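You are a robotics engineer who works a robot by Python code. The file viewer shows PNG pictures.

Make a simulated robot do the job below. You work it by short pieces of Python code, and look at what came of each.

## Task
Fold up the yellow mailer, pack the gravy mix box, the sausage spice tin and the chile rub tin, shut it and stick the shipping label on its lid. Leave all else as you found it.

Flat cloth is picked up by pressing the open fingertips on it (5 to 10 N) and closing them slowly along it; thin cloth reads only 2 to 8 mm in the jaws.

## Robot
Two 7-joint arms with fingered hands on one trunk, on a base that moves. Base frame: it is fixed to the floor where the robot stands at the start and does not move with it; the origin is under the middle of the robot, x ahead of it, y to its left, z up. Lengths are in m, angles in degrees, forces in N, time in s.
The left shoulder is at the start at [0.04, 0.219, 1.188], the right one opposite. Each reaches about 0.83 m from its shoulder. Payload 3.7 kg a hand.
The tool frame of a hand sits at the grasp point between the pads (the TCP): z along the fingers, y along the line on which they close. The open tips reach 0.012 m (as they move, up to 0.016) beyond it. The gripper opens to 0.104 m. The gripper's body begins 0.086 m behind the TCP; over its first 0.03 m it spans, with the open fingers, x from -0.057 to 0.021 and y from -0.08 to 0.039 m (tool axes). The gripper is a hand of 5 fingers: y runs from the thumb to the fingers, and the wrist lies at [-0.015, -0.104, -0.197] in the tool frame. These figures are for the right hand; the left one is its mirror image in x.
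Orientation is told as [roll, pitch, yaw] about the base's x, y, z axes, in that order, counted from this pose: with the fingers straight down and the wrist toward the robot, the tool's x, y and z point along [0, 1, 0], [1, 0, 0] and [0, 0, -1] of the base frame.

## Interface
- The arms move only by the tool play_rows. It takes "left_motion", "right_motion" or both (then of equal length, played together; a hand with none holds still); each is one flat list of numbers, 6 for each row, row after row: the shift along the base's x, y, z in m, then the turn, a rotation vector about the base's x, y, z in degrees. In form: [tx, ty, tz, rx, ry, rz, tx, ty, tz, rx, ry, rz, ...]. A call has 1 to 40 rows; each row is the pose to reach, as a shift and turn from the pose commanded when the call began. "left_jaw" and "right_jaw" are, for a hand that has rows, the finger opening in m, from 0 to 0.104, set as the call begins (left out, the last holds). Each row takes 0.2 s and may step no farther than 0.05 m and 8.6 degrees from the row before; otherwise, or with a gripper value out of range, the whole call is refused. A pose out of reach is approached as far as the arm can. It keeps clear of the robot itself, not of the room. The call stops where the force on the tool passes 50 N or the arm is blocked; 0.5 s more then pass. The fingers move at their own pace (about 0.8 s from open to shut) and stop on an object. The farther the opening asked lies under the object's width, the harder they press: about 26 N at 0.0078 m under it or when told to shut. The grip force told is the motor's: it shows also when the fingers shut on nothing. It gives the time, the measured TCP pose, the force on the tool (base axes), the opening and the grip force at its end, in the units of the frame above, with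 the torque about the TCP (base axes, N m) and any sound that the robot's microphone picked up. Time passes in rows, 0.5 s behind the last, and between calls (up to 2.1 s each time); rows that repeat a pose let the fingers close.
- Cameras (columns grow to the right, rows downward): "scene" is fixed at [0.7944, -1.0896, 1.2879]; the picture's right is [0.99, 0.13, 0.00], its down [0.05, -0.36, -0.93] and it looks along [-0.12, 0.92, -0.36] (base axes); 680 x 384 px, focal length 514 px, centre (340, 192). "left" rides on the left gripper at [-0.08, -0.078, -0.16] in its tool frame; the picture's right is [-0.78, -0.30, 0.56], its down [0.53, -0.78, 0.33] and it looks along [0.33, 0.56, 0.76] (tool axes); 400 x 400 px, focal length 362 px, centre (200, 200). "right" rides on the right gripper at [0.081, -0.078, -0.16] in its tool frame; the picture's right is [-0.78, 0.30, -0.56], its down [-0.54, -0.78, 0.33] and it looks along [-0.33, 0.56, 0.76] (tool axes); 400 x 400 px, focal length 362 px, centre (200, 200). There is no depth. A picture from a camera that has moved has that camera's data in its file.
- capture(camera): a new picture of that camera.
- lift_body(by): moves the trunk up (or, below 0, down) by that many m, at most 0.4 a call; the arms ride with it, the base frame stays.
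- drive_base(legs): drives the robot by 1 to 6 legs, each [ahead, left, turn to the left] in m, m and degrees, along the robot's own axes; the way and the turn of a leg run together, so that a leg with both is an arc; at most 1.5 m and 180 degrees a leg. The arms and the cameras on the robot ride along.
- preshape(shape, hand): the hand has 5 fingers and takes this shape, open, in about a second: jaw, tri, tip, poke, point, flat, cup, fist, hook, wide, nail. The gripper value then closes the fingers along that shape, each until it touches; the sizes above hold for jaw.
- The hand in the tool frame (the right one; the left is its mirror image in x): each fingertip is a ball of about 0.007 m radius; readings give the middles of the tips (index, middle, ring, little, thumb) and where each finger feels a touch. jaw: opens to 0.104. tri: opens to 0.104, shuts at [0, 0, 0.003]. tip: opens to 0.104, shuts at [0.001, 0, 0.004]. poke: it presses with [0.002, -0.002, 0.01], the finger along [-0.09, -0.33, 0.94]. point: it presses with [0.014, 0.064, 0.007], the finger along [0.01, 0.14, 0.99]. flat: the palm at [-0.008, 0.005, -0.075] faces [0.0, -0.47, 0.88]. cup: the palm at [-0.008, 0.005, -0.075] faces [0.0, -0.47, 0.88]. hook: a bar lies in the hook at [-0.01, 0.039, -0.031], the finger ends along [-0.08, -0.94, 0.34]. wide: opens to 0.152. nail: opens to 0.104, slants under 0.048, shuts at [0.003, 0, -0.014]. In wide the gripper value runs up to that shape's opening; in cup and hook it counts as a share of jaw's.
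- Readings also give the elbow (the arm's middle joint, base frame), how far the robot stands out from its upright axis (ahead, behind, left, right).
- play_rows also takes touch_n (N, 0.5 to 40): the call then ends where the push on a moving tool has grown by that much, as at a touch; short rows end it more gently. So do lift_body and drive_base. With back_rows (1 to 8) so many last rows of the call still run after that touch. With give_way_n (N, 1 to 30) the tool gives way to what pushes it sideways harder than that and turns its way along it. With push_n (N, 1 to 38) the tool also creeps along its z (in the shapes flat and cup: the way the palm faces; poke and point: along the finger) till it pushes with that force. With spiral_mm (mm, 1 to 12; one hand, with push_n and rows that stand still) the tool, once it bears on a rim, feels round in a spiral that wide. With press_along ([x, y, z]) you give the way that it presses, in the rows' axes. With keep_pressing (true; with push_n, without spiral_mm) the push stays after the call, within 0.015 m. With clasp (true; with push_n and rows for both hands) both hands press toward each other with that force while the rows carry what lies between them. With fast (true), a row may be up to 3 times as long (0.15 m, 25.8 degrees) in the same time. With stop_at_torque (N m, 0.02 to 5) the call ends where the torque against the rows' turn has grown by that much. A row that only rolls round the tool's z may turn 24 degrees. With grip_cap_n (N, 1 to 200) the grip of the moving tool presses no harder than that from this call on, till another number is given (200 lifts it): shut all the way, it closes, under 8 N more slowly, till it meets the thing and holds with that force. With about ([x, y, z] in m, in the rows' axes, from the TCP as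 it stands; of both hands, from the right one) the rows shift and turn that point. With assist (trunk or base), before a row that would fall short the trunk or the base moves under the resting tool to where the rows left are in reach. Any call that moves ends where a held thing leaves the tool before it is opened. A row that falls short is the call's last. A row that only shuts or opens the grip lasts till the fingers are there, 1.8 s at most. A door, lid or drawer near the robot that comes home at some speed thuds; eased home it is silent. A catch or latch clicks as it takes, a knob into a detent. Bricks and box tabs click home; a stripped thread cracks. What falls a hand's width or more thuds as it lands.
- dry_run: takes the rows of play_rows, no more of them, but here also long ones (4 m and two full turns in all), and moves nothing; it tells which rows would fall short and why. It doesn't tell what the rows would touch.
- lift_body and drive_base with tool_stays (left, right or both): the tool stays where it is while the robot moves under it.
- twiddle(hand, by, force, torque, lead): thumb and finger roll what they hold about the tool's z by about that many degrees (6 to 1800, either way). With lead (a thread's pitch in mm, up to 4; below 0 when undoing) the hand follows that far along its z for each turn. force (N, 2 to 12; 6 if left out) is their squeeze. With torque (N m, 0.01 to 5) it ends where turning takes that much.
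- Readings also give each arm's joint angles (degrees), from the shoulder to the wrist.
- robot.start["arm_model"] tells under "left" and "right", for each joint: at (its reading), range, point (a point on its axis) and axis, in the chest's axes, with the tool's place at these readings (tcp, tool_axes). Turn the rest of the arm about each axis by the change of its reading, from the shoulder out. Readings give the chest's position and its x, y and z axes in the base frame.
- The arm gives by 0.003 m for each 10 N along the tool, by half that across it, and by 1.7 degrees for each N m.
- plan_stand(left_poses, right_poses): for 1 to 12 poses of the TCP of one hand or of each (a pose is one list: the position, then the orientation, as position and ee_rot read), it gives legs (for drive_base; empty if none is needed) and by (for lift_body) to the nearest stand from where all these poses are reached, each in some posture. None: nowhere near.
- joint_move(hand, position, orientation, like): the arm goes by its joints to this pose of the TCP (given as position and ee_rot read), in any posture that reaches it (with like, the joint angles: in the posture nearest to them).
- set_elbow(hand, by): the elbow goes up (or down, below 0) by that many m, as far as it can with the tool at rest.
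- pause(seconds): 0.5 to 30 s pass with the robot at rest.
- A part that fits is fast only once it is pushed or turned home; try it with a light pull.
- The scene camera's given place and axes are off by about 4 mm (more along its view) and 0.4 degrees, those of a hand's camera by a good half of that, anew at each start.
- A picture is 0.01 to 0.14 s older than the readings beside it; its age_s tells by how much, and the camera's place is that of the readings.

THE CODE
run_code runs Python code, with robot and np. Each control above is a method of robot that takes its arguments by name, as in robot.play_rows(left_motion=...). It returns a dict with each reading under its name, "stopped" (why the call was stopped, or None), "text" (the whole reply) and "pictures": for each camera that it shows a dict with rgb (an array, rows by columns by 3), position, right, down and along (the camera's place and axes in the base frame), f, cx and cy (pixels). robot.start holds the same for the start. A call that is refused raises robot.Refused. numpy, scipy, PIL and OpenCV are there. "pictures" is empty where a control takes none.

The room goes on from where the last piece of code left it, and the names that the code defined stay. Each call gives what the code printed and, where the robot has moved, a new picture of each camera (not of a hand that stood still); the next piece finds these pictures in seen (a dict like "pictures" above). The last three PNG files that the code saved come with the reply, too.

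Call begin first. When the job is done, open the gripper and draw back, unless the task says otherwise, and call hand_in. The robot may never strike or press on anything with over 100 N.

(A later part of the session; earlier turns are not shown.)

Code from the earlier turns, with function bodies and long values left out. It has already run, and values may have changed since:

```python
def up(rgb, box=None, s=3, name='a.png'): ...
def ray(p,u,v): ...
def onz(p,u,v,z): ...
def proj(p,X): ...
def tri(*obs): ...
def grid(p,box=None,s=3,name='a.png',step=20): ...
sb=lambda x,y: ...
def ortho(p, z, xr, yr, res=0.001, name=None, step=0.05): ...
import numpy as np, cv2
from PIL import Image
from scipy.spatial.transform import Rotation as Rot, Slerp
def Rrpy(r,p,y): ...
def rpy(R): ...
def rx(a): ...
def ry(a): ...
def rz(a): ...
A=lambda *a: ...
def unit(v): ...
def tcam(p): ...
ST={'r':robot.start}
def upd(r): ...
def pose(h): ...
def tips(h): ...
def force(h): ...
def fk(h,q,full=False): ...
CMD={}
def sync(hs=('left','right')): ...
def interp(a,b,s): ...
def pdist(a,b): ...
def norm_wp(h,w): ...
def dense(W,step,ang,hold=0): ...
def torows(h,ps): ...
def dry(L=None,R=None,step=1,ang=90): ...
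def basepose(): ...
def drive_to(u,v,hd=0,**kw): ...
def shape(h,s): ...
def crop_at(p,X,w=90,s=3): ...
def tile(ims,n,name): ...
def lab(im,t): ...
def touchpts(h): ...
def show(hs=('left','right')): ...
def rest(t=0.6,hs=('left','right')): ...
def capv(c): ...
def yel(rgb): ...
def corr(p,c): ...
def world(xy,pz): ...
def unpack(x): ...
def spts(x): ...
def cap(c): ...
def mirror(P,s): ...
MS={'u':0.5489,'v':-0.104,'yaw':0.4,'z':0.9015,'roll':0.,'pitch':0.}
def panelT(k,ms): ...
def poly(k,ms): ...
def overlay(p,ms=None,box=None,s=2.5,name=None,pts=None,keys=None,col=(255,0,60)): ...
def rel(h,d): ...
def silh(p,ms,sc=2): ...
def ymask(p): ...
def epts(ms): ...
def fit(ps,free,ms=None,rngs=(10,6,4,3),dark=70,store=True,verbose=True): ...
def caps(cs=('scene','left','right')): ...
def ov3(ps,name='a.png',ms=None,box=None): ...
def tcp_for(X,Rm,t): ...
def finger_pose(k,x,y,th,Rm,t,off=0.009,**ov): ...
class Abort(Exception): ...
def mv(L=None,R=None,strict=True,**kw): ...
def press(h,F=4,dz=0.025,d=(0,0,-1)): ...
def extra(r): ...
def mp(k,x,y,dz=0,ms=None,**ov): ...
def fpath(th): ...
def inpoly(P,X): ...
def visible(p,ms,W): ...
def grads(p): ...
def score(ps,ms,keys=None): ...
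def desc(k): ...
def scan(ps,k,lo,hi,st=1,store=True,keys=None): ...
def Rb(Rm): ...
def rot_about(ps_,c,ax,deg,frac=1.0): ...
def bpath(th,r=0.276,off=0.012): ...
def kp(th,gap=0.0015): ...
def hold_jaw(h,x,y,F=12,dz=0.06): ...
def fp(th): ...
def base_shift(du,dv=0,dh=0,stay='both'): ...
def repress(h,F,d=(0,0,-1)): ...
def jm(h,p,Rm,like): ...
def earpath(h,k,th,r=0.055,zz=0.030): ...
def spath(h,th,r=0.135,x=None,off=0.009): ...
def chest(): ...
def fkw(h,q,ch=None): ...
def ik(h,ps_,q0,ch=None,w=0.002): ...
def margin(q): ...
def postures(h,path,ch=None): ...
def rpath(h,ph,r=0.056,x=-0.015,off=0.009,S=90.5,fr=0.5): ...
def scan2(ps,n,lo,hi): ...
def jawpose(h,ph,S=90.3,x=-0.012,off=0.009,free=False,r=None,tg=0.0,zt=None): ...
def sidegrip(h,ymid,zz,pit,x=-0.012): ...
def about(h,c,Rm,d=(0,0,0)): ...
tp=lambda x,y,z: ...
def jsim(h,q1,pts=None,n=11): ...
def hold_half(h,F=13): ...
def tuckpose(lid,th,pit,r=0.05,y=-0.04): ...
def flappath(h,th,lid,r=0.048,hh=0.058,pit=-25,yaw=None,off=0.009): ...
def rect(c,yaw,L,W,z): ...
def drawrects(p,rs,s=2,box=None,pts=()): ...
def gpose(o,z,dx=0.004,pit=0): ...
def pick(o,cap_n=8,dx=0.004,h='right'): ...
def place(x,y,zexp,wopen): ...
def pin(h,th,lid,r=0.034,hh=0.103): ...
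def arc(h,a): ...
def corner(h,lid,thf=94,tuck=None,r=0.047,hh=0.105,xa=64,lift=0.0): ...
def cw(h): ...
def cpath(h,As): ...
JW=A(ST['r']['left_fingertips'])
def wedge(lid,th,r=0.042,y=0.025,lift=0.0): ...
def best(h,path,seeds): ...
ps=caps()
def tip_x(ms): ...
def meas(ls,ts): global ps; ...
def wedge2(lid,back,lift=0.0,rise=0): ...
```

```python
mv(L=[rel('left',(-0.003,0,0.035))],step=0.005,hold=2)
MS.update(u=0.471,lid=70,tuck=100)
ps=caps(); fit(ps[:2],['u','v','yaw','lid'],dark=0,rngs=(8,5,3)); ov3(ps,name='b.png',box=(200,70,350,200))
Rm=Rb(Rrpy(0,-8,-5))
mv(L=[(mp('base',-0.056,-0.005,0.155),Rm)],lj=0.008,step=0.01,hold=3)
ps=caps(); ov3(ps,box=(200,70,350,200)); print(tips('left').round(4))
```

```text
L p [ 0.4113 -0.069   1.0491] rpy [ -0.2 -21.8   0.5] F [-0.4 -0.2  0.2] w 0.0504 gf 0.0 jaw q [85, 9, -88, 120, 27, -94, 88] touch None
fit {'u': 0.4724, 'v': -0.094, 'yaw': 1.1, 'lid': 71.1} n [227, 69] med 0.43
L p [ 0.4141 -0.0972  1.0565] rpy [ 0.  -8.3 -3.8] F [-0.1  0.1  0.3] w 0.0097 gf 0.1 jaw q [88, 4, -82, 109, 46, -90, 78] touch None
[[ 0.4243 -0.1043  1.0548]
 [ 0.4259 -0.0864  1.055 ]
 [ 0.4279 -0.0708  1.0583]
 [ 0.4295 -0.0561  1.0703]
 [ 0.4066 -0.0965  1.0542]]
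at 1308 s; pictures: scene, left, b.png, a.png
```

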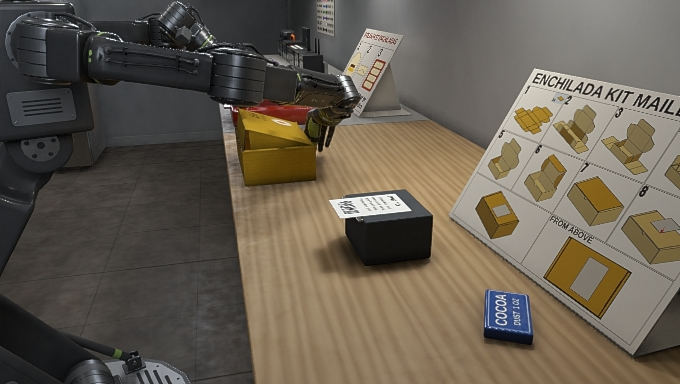

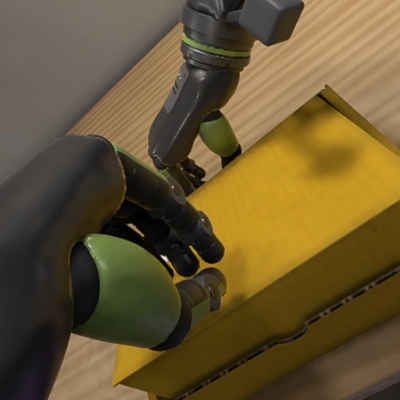

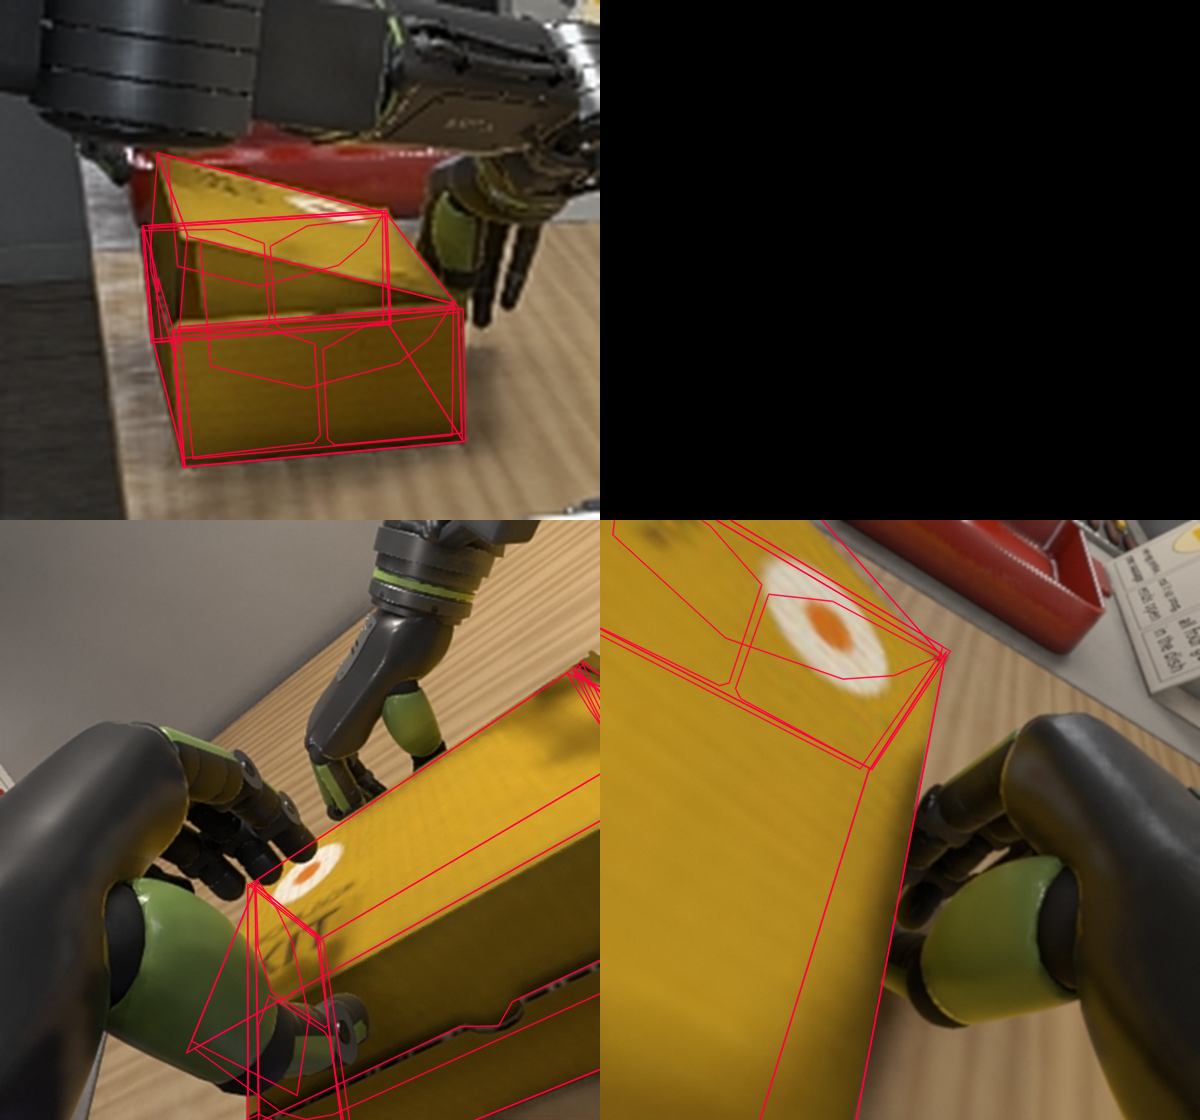

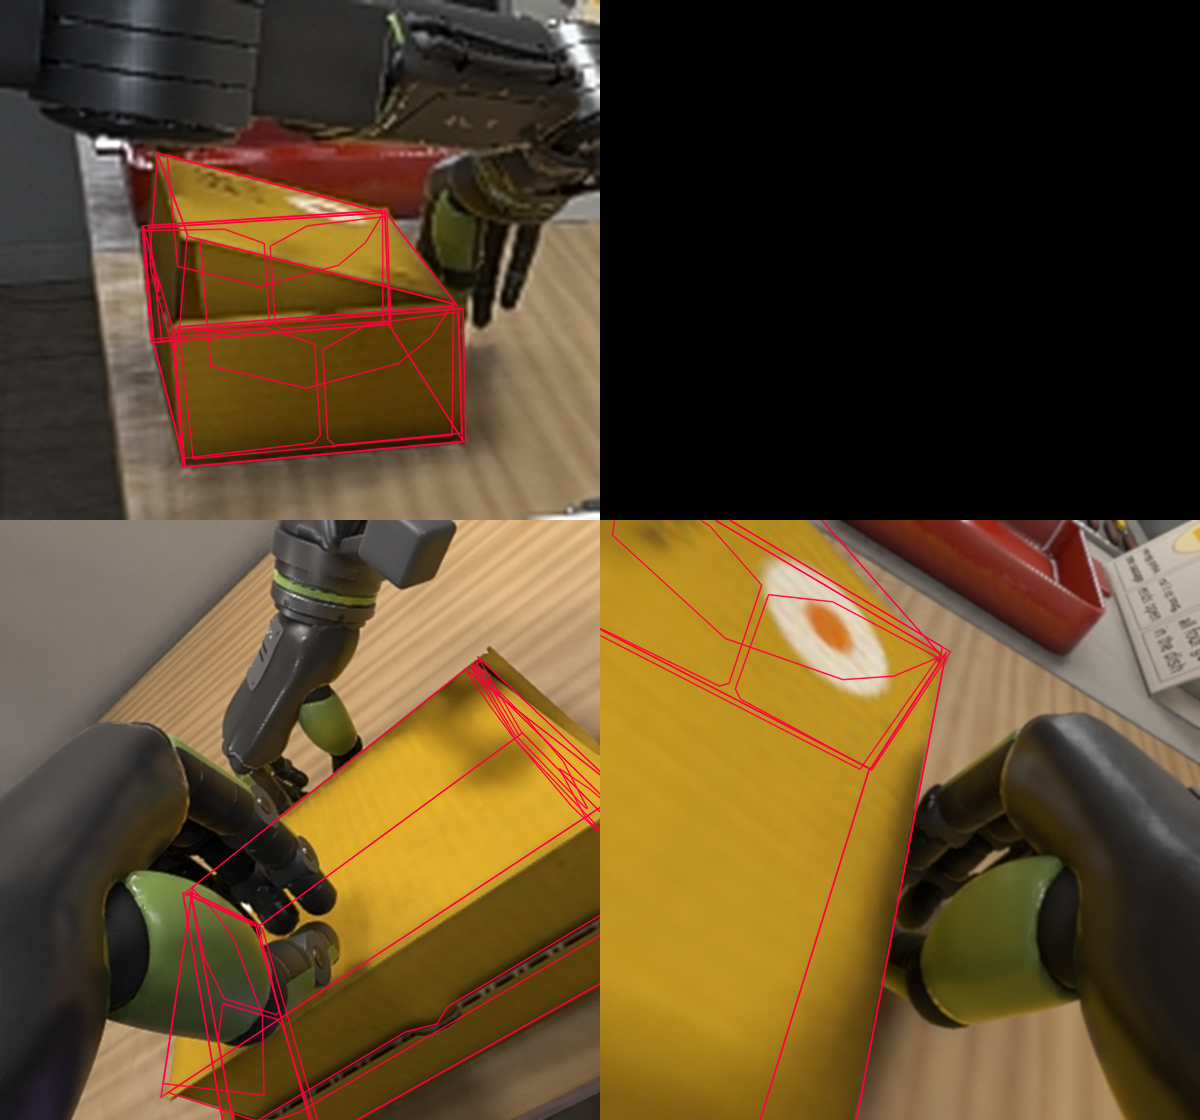

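```python
import inspect
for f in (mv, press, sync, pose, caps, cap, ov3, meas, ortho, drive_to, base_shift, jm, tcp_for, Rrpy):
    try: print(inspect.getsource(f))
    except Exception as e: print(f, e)
print(pose('left'), pose('right'))
print(MS)
```

```text
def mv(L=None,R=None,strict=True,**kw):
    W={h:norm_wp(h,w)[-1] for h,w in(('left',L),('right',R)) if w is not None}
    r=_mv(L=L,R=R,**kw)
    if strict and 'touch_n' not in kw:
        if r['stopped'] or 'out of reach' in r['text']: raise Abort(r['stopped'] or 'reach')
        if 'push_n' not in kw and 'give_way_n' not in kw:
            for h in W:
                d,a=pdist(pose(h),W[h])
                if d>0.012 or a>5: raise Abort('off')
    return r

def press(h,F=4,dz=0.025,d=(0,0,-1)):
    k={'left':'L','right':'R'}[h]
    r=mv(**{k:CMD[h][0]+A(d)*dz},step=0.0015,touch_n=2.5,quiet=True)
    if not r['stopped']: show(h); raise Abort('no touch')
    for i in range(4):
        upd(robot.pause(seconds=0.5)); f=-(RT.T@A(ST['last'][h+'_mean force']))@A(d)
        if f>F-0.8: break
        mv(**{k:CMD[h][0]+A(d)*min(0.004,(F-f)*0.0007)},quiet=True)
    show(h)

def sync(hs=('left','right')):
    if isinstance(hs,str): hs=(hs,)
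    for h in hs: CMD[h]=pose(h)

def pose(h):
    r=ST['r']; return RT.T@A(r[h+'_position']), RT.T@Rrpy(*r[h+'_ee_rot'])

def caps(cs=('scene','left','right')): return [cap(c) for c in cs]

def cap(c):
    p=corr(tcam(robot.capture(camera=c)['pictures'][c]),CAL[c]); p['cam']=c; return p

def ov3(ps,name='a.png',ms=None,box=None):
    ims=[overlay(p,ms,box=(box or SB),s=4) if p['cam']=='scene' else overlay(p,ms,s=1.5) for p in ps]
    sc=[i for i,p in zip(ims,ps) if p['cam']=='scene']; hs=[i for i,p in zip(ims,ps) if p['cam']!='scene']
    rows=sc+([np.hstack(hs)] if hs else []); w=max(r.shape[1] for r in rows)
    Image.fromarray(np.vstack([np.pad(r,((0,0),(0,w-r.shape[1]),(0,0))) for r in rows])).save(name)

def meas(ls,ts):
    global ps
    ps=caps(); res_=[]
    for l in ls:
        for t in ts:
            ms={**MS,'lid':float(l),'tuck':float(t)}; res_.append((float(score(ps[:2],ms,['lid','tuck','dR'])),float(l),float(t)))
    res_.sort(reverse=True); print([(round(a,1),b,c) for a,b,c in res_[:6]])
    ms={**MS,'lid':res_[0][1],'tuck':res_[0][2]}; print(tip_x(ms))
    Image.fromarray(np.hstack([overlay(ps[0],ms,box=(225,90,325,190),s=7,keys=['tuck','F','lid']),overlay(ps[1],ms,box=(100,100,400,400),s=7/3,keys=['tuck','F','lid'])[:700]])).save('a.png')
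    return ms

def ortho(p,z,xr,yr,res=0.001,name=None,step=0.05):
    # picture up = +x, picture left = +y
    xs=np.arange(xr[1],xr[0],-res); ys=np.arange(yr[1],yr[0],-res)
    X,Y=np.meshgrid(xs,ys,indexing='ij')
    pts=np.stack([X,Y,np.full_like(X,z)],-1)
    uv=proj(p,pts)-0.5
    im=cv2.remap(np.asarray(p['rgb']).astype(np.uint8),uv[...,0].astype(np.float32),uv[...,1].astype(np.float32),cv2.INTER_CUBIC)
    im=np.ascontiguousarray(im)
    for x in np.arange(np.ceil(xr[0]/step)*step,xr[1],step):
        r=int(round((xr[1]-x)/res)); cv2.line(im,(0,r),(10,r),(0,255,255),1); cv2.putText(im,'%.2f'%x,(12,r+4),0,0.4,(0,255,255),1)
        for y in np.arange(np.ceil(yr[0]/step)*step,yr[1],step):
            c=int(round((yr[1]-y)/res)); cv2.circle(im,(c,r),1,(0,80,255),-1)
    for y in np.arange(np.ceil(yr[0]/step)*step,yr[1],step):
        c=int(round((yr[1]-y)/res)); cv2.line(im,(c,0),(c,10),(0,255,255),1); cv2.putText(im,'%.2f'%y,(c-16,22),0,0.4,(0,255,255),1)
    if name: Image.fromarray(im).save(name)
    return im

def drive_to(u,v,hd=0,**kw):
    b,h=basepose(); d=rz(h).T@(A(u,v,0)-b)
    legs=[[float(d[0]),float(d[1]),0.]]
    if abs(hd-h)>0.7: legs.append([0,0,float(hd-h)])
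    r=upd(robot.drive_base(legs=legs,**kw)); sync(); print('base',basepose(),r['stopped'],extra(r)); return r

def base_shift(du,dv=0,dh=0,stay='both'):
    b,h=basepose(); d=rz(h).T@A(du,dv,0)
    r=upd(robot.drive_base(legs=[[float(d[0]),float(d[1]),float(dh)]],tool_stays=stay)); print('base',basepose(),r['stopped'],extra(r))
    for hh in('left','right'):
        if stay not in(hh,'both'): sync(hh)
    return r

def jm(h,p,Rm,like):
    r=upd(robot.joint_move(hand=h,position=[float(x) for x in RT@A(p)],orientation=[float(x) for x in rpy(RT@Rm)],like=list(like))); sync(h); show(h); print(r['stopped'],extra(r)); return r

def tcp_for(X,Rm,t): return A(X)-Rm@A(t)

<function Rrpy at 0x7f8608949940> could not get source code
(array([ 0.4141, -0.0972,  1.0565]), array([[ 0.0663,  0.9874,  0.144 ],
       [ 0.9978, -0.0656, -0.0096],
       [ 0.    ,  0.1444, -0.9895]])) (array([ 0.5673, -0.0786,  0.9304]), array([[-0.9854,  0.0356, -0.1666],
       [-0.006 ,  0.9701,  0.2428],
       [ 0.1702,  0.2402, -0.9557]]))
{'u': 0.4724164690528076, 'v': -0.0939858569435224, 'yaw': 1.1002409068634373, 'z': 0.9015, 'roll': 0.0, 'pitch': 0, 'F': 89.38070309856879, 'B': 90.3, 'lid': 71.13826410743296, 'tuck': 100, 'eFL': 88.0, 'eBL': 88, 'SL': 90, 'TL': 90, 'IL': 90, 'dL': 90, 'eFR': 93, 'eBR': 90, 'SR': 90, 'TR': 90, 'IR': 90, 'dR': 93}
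at 1308 s; pictures: none, as the robot has not moved
```

```python
ps=caps()
print(tips('left'))
Image.fromarray(np.vstack([np.asarray(Image.fromarray(ps[0]['rgb'].astype(np.uint8)).resize((1200,678))), np.hstack([np.asarray(Image.fromarray(p['rgb'].astype(np.uint8)).resize((600,600))) for p in ps[1:]])])).save('a.png')
for x in (0.155,0.25,0.3065):
    print(x, mp('lid',x,0,0), mp('lid',x,0,0,lid=90))
```

```text
[[ 0.4243 -0.1043  1.0548]
 [ 0.4259 -0.0864  1.055 ]
 [ 0.4279 -0.0708  1.0583]
 [ 0.4295 -0.0561  1.0703]
 [ 0.4066 -0.0965  1.0542]]
0.155 [ 0.5495 -0.0925  0.979 ] [ 0.5495 -0.0925  0.979 ]
0.25 [ 0.4595 -0.0942  1.0092] [ 0.4545 -0.0943  0.9785]
0.3065 [ 0.4059 -0.0953  1.0272] [ 0.398  -0.0954  0.9782]
at 1308 s; pictures: a.png
```

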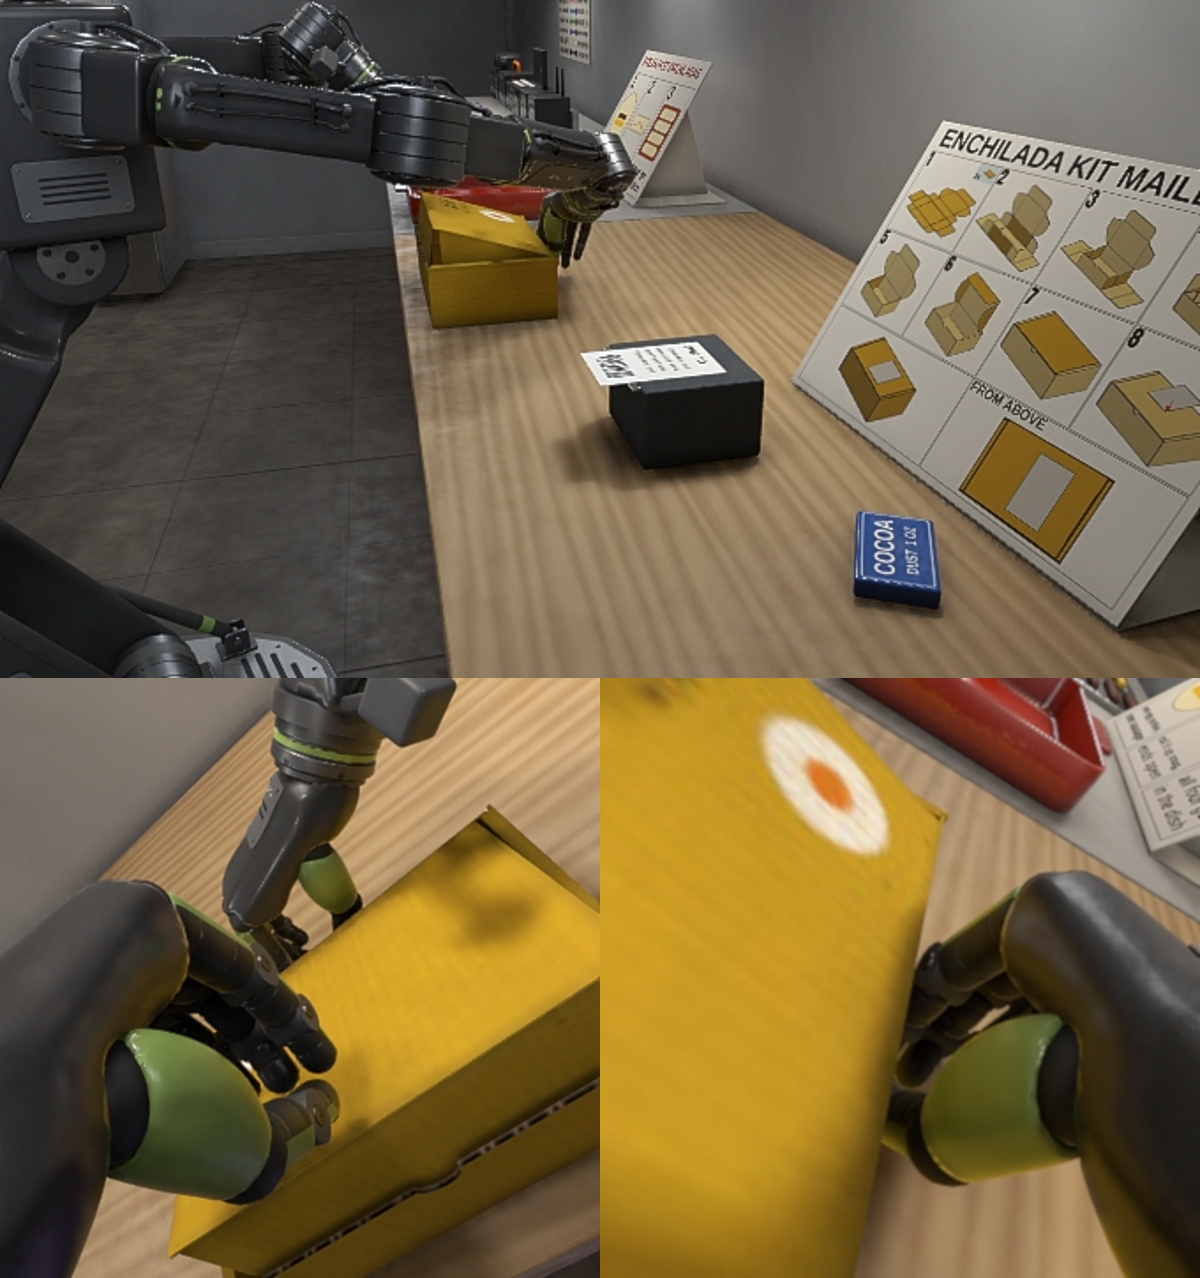

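```python
sync()
p=CMD['left'][0]
mv(L=[A(0.418,-0.096,1.042)],step=0.008)
r=mv(L=[A(0.4145,-0.096,1.015),A(0.413,-0.096,1.003)],step=0.003,touch_n=8)
print(r['stopped']); sync('left')
print(tips('left'))
ps=caps(); ov3(ps,ms={**MS,'lid':84})
```

```text
L p [ 0.4191 -0.095   1.043 ] rpy [ 0.  -8.3 -3.8] F [-0.3 -0.2 -0.4] w 0.0098 gf 0.0 jaw q [87, 4, -83, 108, 44, -88, 78] touch None
L p [ 0.4141 -0.0954  1.0056] rpy [ 0.  -8.3 -3.8] F [1.3 0.8 1.1] w 0.01 gf 0.0 jaw q [83, 4, -87, 109, 39, -87, 80] touch [None, None, None, None, [0.4023, -0.0983, 0.9915]]
None
[[ 0.4257 -0.1021  1.0025]
 [ 0.4255 -0.0851  1.0042]
 [ 0.428  -0.069   1.0074]
 [ 0.4295 -0.0543  1.0194]
 [ 0.4049 -0.0954  1.0022]]
at 1312 s; pictures: scene, left, a.png
```

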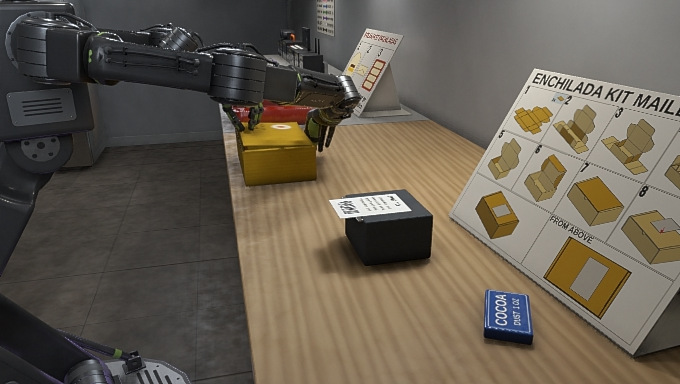

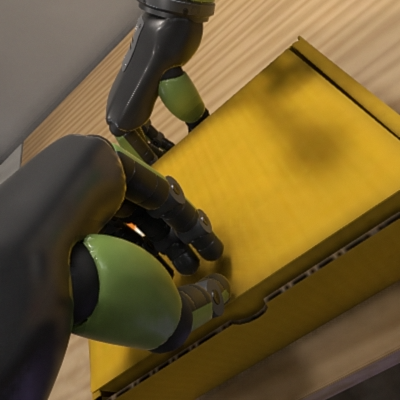

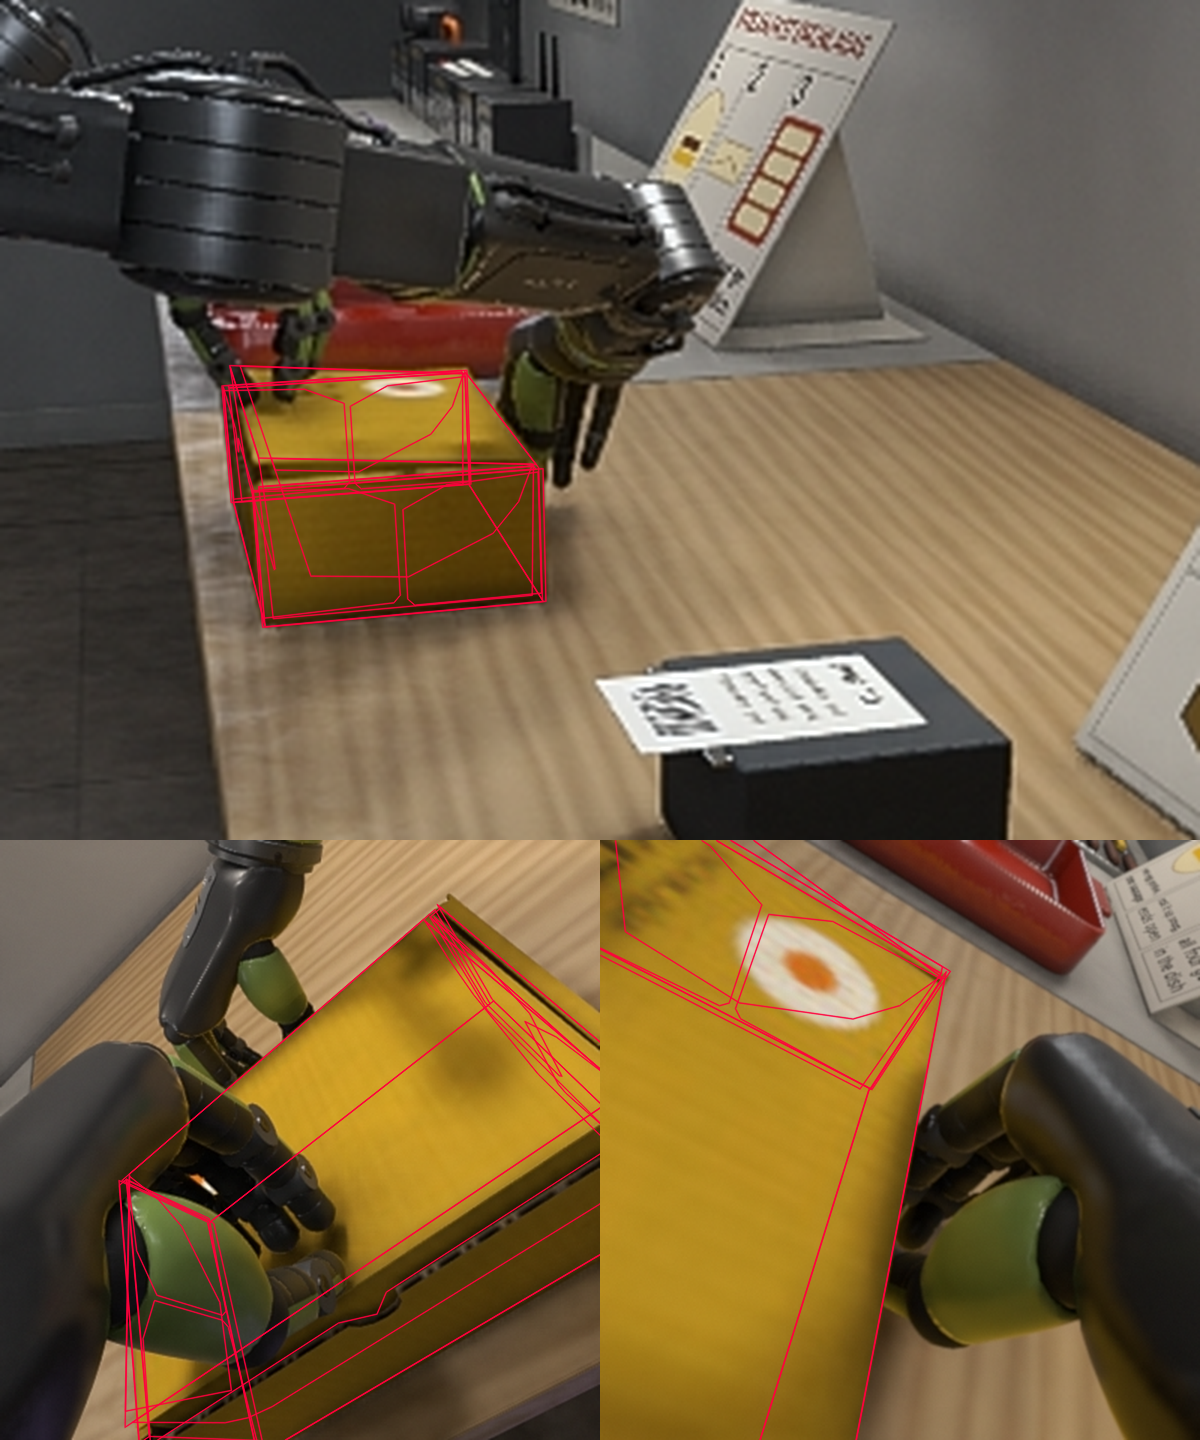

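```python
r=mv(L=[A(0.4145,-0.0955,0.984)],step=0.0015,touch_n=7)
print(r['stopped'], extra(r)); sync('left')
r=upd(robot.pause(seconds=0.6)); show('left'); print(r['text'])
print(tips('left'))
ps=caps(); ov3(ps,ms={**MS,'lid':90})
```

```text
L p [ 0.4119 -0.0964  0.9873] rpy [ 0.  -8.2 -3.8] F [-2.   0.3  3. ] w 0.0081 gf 0.1 jaw q [81, 4, -88, 109, 37, -86, 81] touch [None, None, None, None, [0.4012, -0.0926, 0.9758]]
stopped in row 15 (left hand): the force on the tool changed by as much as was asked; the commanded pose now lies on the row's line, as far along as the tool got []
L p [ 0.4119 -0.0964  0.9874] rpy [ 0.  -8.2 -3.8] F [-2.3  0.3  2.6] w 0.0078 gf 0.0 jaw q [81, 4, -88, 109, 37, -86, 81] touch [None, None, None, None, [0.4023, -0.0941, 0.9752]]
time_s: 1316.4
left_position: [0.419, 0.0583, 0.9874]
left_ee_rot: [0.0, -8.2, 17.3]
left_contact_force: [-1.9, -1.1, 3.6]
left_mean force: [-2.21, -0.58, 2.57]
left_torque: [-0.03, 0.06, 0.0]
left_gripper_width: 0.0078
left_finger_force: 0.0
left_shape: jaw
left_fingertips: [[-0.0059, 0.0114, 0.0048], [0.011, 0.0104, 0.0029], [0.0272, 0.0122, 0.0], [0.042, 0.0145, -0.0118], [0.0005, -0.0108, 0.0032]]
left_touch: [-, -, -, -, [0.0017, -0.0114, 0.0107]]
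left_joint angles: [80.8, 4.4, -88.4, 109.0, 36.9, -86.0, 80.7]
left_elbow: [0.1396, 0.2827, 1.1538]
right_position: [0.5581, 0.1301, 0.9316]
right_ee_rot: [10.1, -13.9, 109.0]
right_contact_force: [1.1, -0.3, 0.1]
right_mean force: [1.69, 0.87, 0.14]
right_torque: [0.01, -0.03, -0.03]
right_gripper_width: 0.0043
right_finger_force: 0.1
right_shape: jaw
right_fingertips: [[0.0066, 0.009, 0.0036], [-0.011, 0.0095, 0.0038], [-0.0279, 0.0093, 0.0007], [-0.0431, 0.0108, -0.012], [0.0005, -0.0103, 0.003]]
right_touch: [[0.0103, 0.0089, 0.0049], -, -, -, -]
right_joint angles: [80.9, 41.3, -95.4, 63.5, 141.2, -55.1, -66.3]
right_elbow: [0.5051, -0.2396, 1.1635]
trunk travel left (down, up): [-0.44, 0.031]
robot x, y, heading: [0.0149, -0.1167, 40.5]
stands out: [0.643, 0.314, 0.281, 0.48]
chest position: [0.0206, -0.1145, 1.2032]
chest axes: [[0.7564, 0.6541, -0.0027], [-0.6541, 0.7564, 0.0014], [0.0029, 0.0007, 1.0]]
[[ 0.4234 -0.1031  0.9843]
 [ 0.4233 -0.0862  0.986 ]
 [ 0.4257 -0.0701  0.9891]
 [ 0.4273 -0.0554  1.0011]
 [ 0.4017 -0.0953  0.9827]]
at 1316 s; pictures: scene, left, a.png
```

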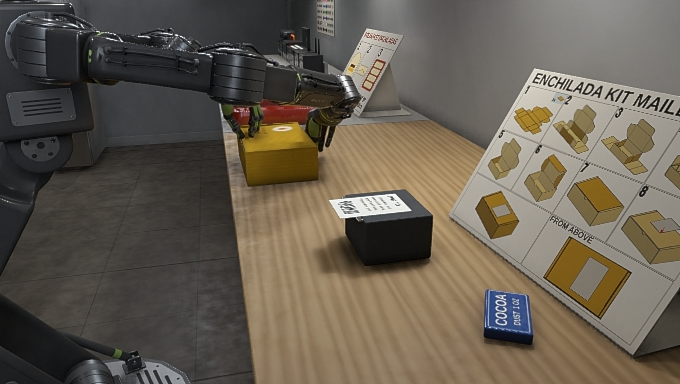

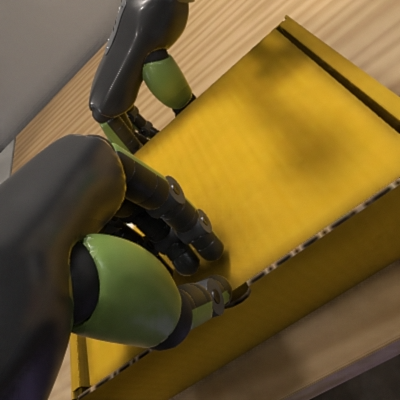

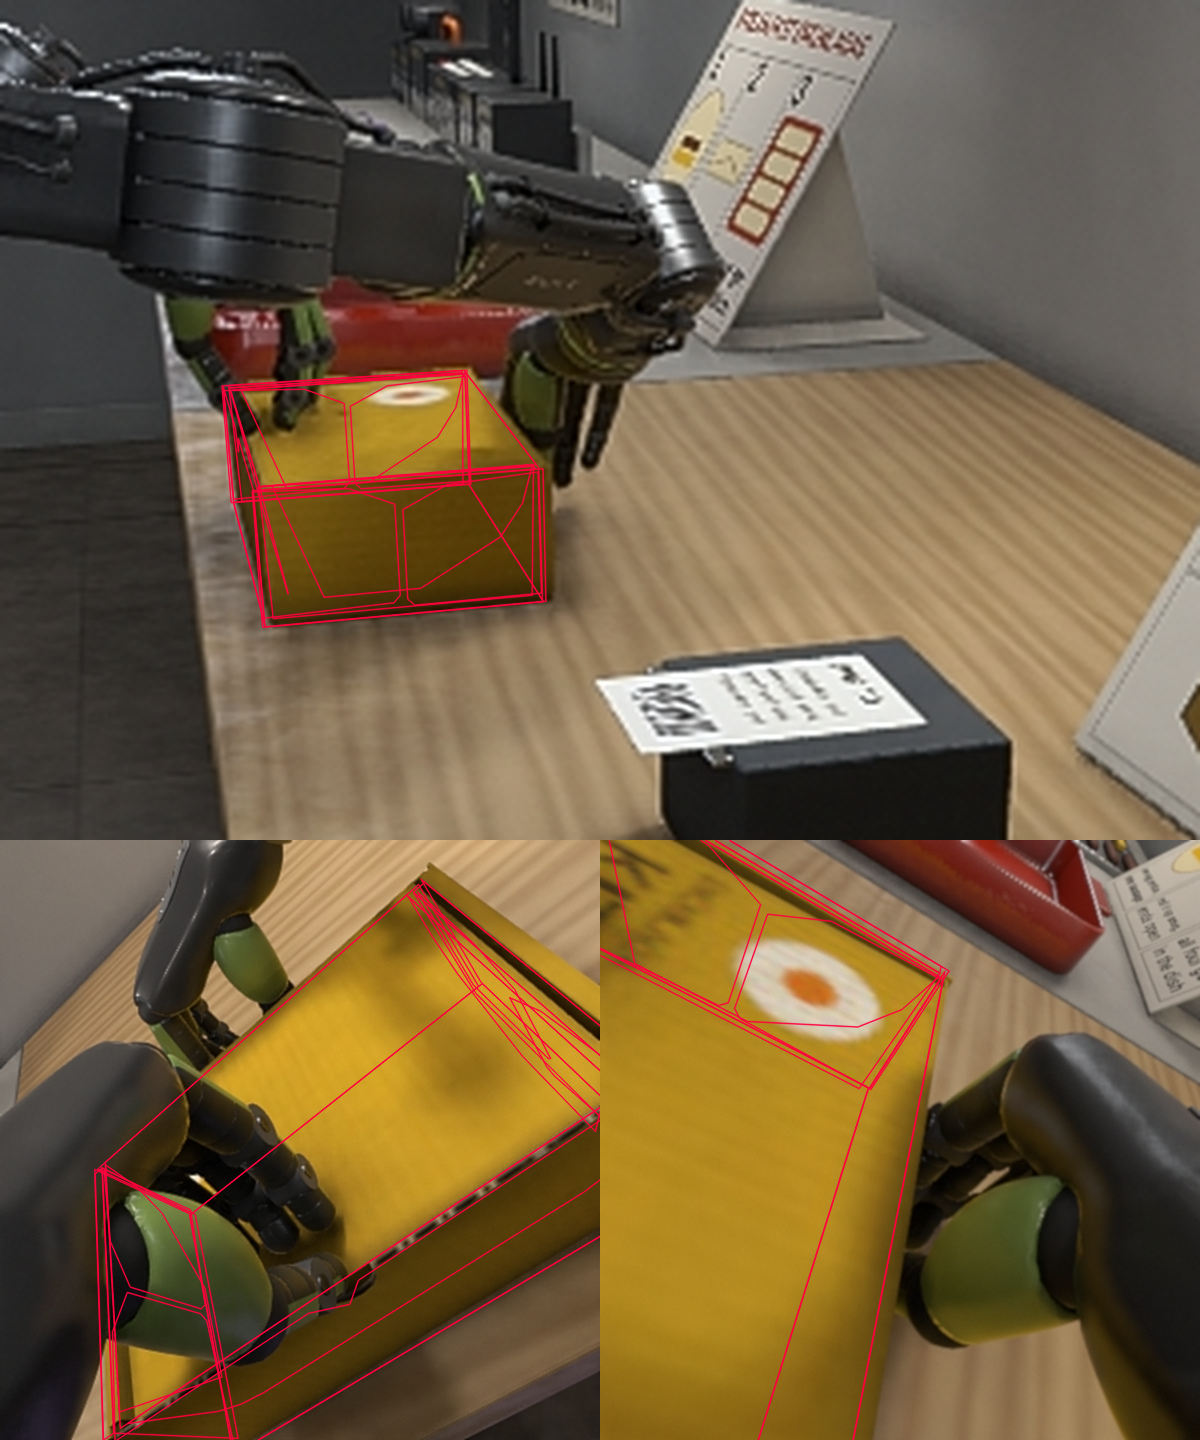

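```python
sync()
try:
    mv(R=[CMD['right'][0]+A(0.02,0,0)],step=0.005)
except Abort as e: print(e); sync()
try:
    mv(L=[CMD['left'][0]+A(0,0,0.015)],step=0.003)
except Abort as e: print(e); sync()
mv(L=[A(0.40,-0.096,1.07)],step=0.02)
upd(robot.pause(seconds=2))
ps=caps()
m=fit(ps,['u','v','yaw'],store=False) if False else None
ov3(ps,ms={**MS,'lid':90})
```

```text
R p [ 0.5881 -0.0789  0.9311] rpy [ 10.3 -13.9  87.9] F [-0.2 -0.6  0.4] w 0.0043 gf 0.2 jaw q [79, 38, -91, 56, 140, -60, -68] touch None
L p [ 0.4159 -0.0978  1.001 ] rpy [ 0.  -8.3 -3.8] F [-0.2  0.2 -0.3] w 0.0099 gf 0.1 jaw q [82, 4, -87, 109, 38, -87, 80] touch None
L p [ 0.4038 -0.0961  1.0695] rpy [ 0.  -8.3 -3.8] F [ 0.5  0.5 -0.2] w 0.0099 gf 0.1 jaw q [90, 4, -79, 111, 48, -93, 78] touch None
at 1322 s; pictures: scene, right, left, a.png
```

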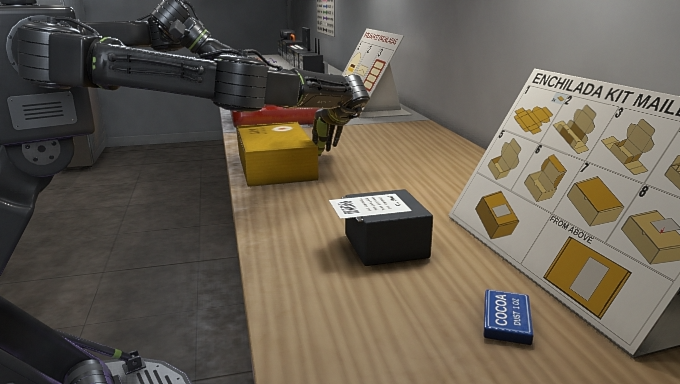

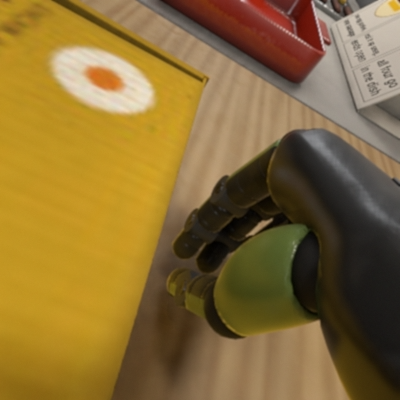

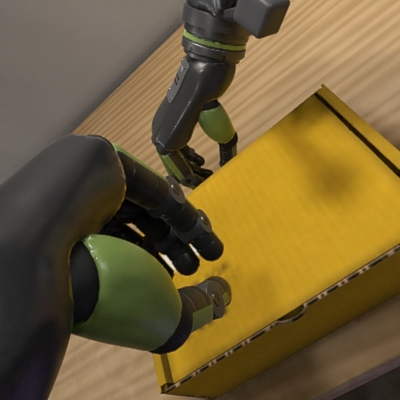

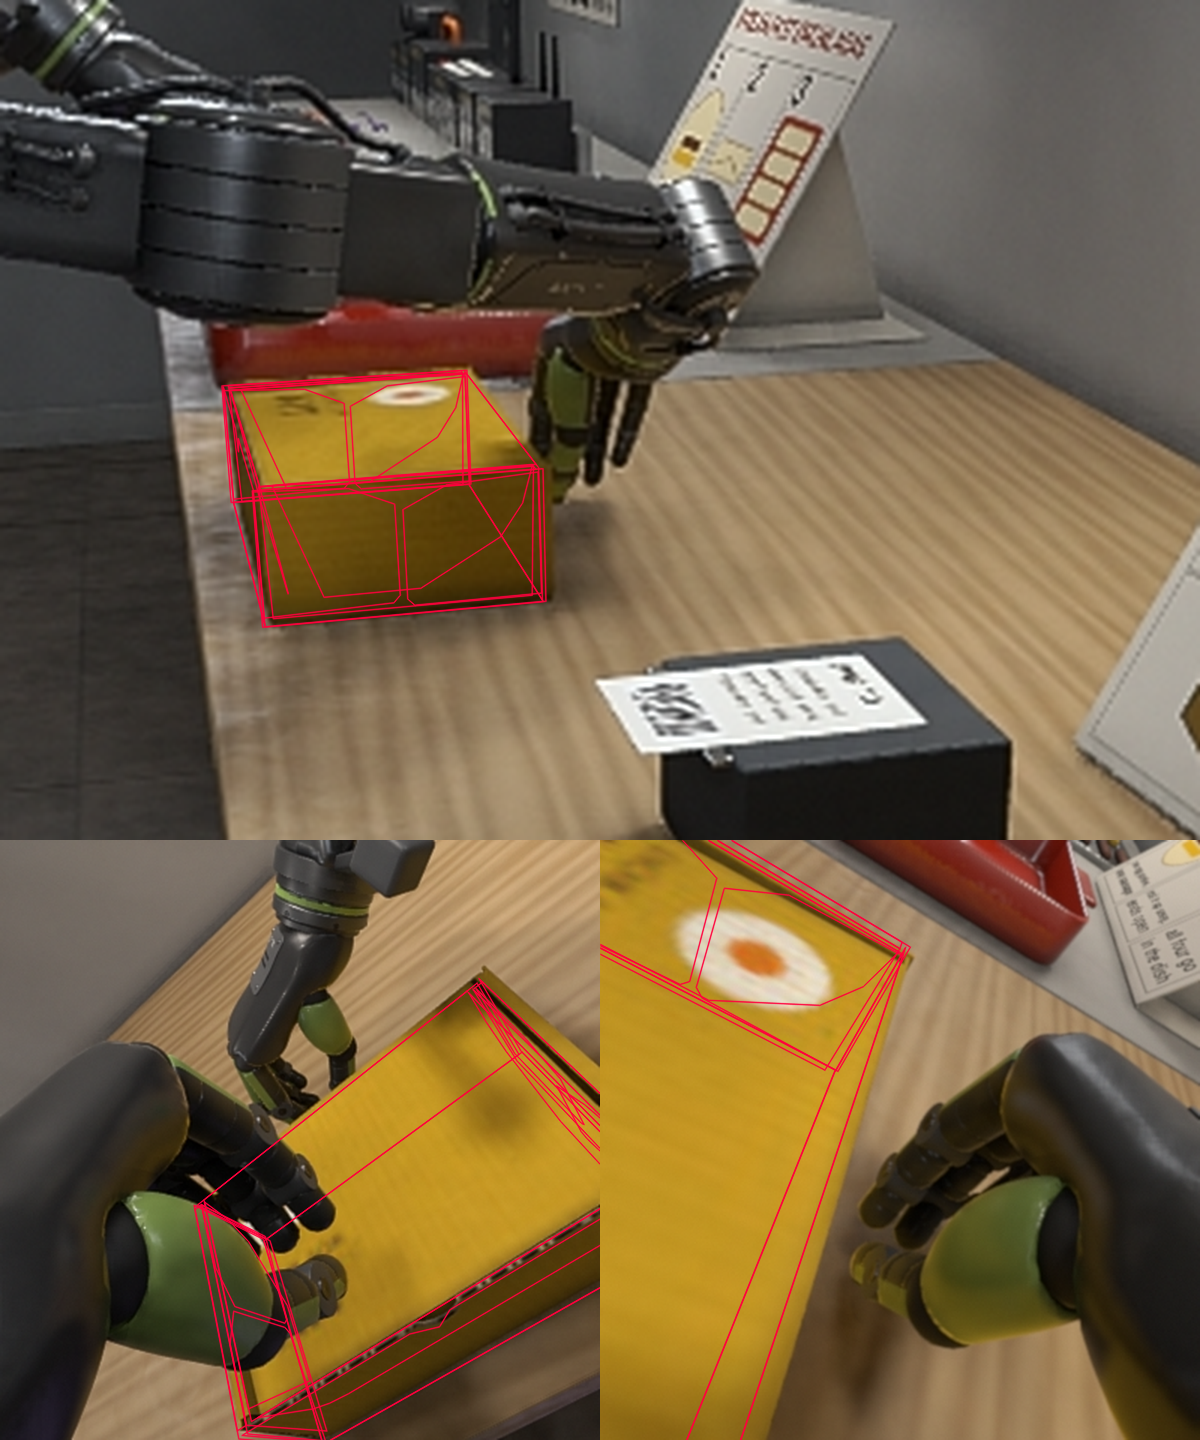

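```python
MS['lid']=90; MS['tuck']=90
fit(ps,['u','v','yaw'],dark=0)
sync()
W=[A(0.595,-0.085,1.02),(A(0.56,-0.16,1.10),Rrpy(5,-20,70)),(A(0.46,-0.36,1.12),Rrpy(0,-30,10))]
print(dry(R=W)['text'][:600])
```

```text
fit {'u': 0.4763, 'v': -0.1012, 'yaw': 1.5} n [279, 102, 62] med 0.5
right hand would fall short: row 3 (row 3: joint 4 at its end (1 is at the shoulder); short by 0.01 m and 3.0 degrees; the last pose is in reach with the trunk moved by -0.05 m; with assist the robot looks for a place from which the rows are in reach)
right fingertips at the last pose, as now bent (base frame): [[0.565, -0.162, 1.121], [0.573, -0.175, 1.121], [0.58, -0.191, 1.124], [0.584, -0.206, 1.136], [0.553, -0.175, 1.113]]
right hand would fall short: row 3 (row 3: joint 4 at its end (1 is at the shoulder); short by 0.01 m and 3.0 degrees; the last pose is in reach with the trunk moved by -0.05 m; with assist the robot looks for a place from which the rows are in reach)
right fingertips at the last pose, as now bent (base frame): [[0.565, -0.162, 1.121], [0.573, -0.175, 1.121], [0.58, -0.191, 1.124], [0.584, -0.206, 1.136], [0.553, -0.175, 1.113]]
at 1322 s; pictures: scene
```

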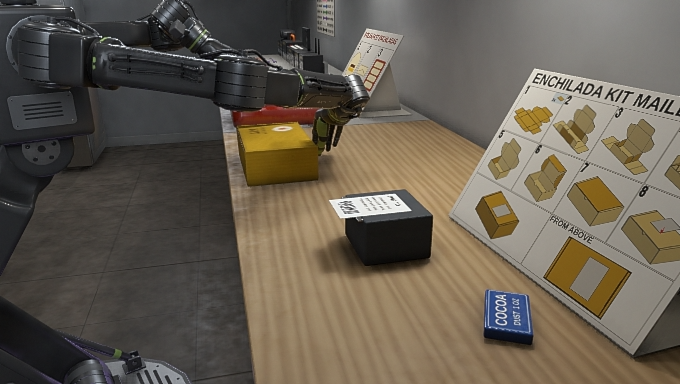

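```python
W=[A(0.595,-0.085,1.02),(A(0.57,-0.16,1.09),Rrpy(5,-20,70)),(A(0.53,-0.30,1.10),Rrpy(0,-25,25))]
r=dry(R=W); 
if 'every row' in r['text']:
    mv(R=W)
mv(L=[(A(0.42,-0.03,1.10),Rrpy(0,-15,-4))])
print(basepose(), ST['r']['stands out'])
```

```text
every row is in reach
right fingertips at the last pose, as now bent (base frame): [[0.606, -0.079, 1.1], [0.617, -0.09, 1.1], [0.629, -0.103, 1.103], [0.637, -0.116, 1.116], [0.597, -0.095, 1.093]]
R p [ 0.5305 -0.2994  1.1011] rpy [  0.1 -24.7  24.9] F [-1.3 -0.3 -0.4] w 0.0043 gf 0.0 jaw q [106, 95, -96, 129, 59, -47, 42] touch None
L p [ 0.4188 -0.0301  1.1004] rpy [  0.3 -14.7  -4.5] F [ 0.2 -0.3  0.3] w 0.0099 gf 0.0 jaw q [90, 16, -76, 117, 46, -88, 72] touch None
(array([-0.0281, -0.1142,  0.    ]), 19.4) [0.495, 0.32, 0.35, 0.605]
at 1327 s; pictures: scene, right, left
```

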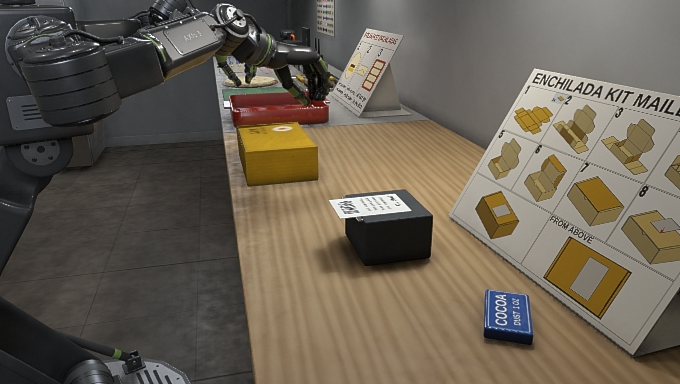

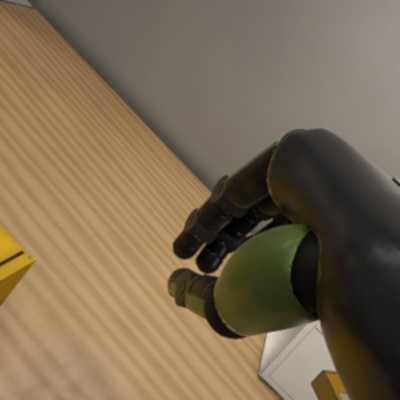

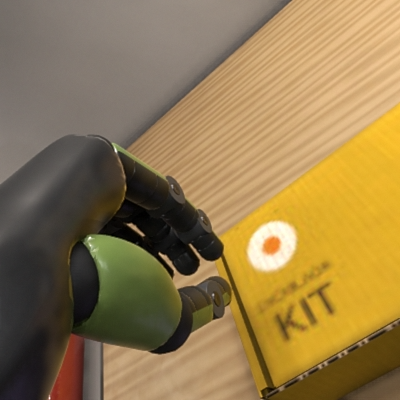

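```python
drive_to(-0.08,-0.27,0)
show(('left','right'))
print(ST['r']['chest position'], ST['r']['trunk travel left (down, up)'])
p=cap('scene')
im=Image.fromarray(np.asarray(p['rgb']).astype(np.uint8))
a=im.crop((440,170,680,360)).resize((1200,950),Image.BICUBIC); a.save('a.png')
im.crop((320,175,440,275)).resize((1200,1000),Image.BICUBIC).save('b.png')
```

```text
base (array([-0.0778, -0.2704,  0.    ]), 0.3999999999999986) None []
L p [ 0.3684 -0.3375  1.1005] rpy [  0.  -14.7 -23.5] F [-0.4 -0.2  0.2] w 0.0099 gf 0.0 jaw q [90, 16, -76, 117, 46, -88, 73] touch None
R p [ 0.384  -0.629   1.1007] rpy [ -0.3 -24.9   5.4] F [ 0.8  0.2 -0.6] w 0.0043 gf 0.1 jaw q [106, 95, -96, 129, 58, -46, 42] touch None
[0.0271, -0.2807, 1.1958] [-0.433, 0.039]
at 1330 s; pictures: scene, right, left, a.png, b.png
```

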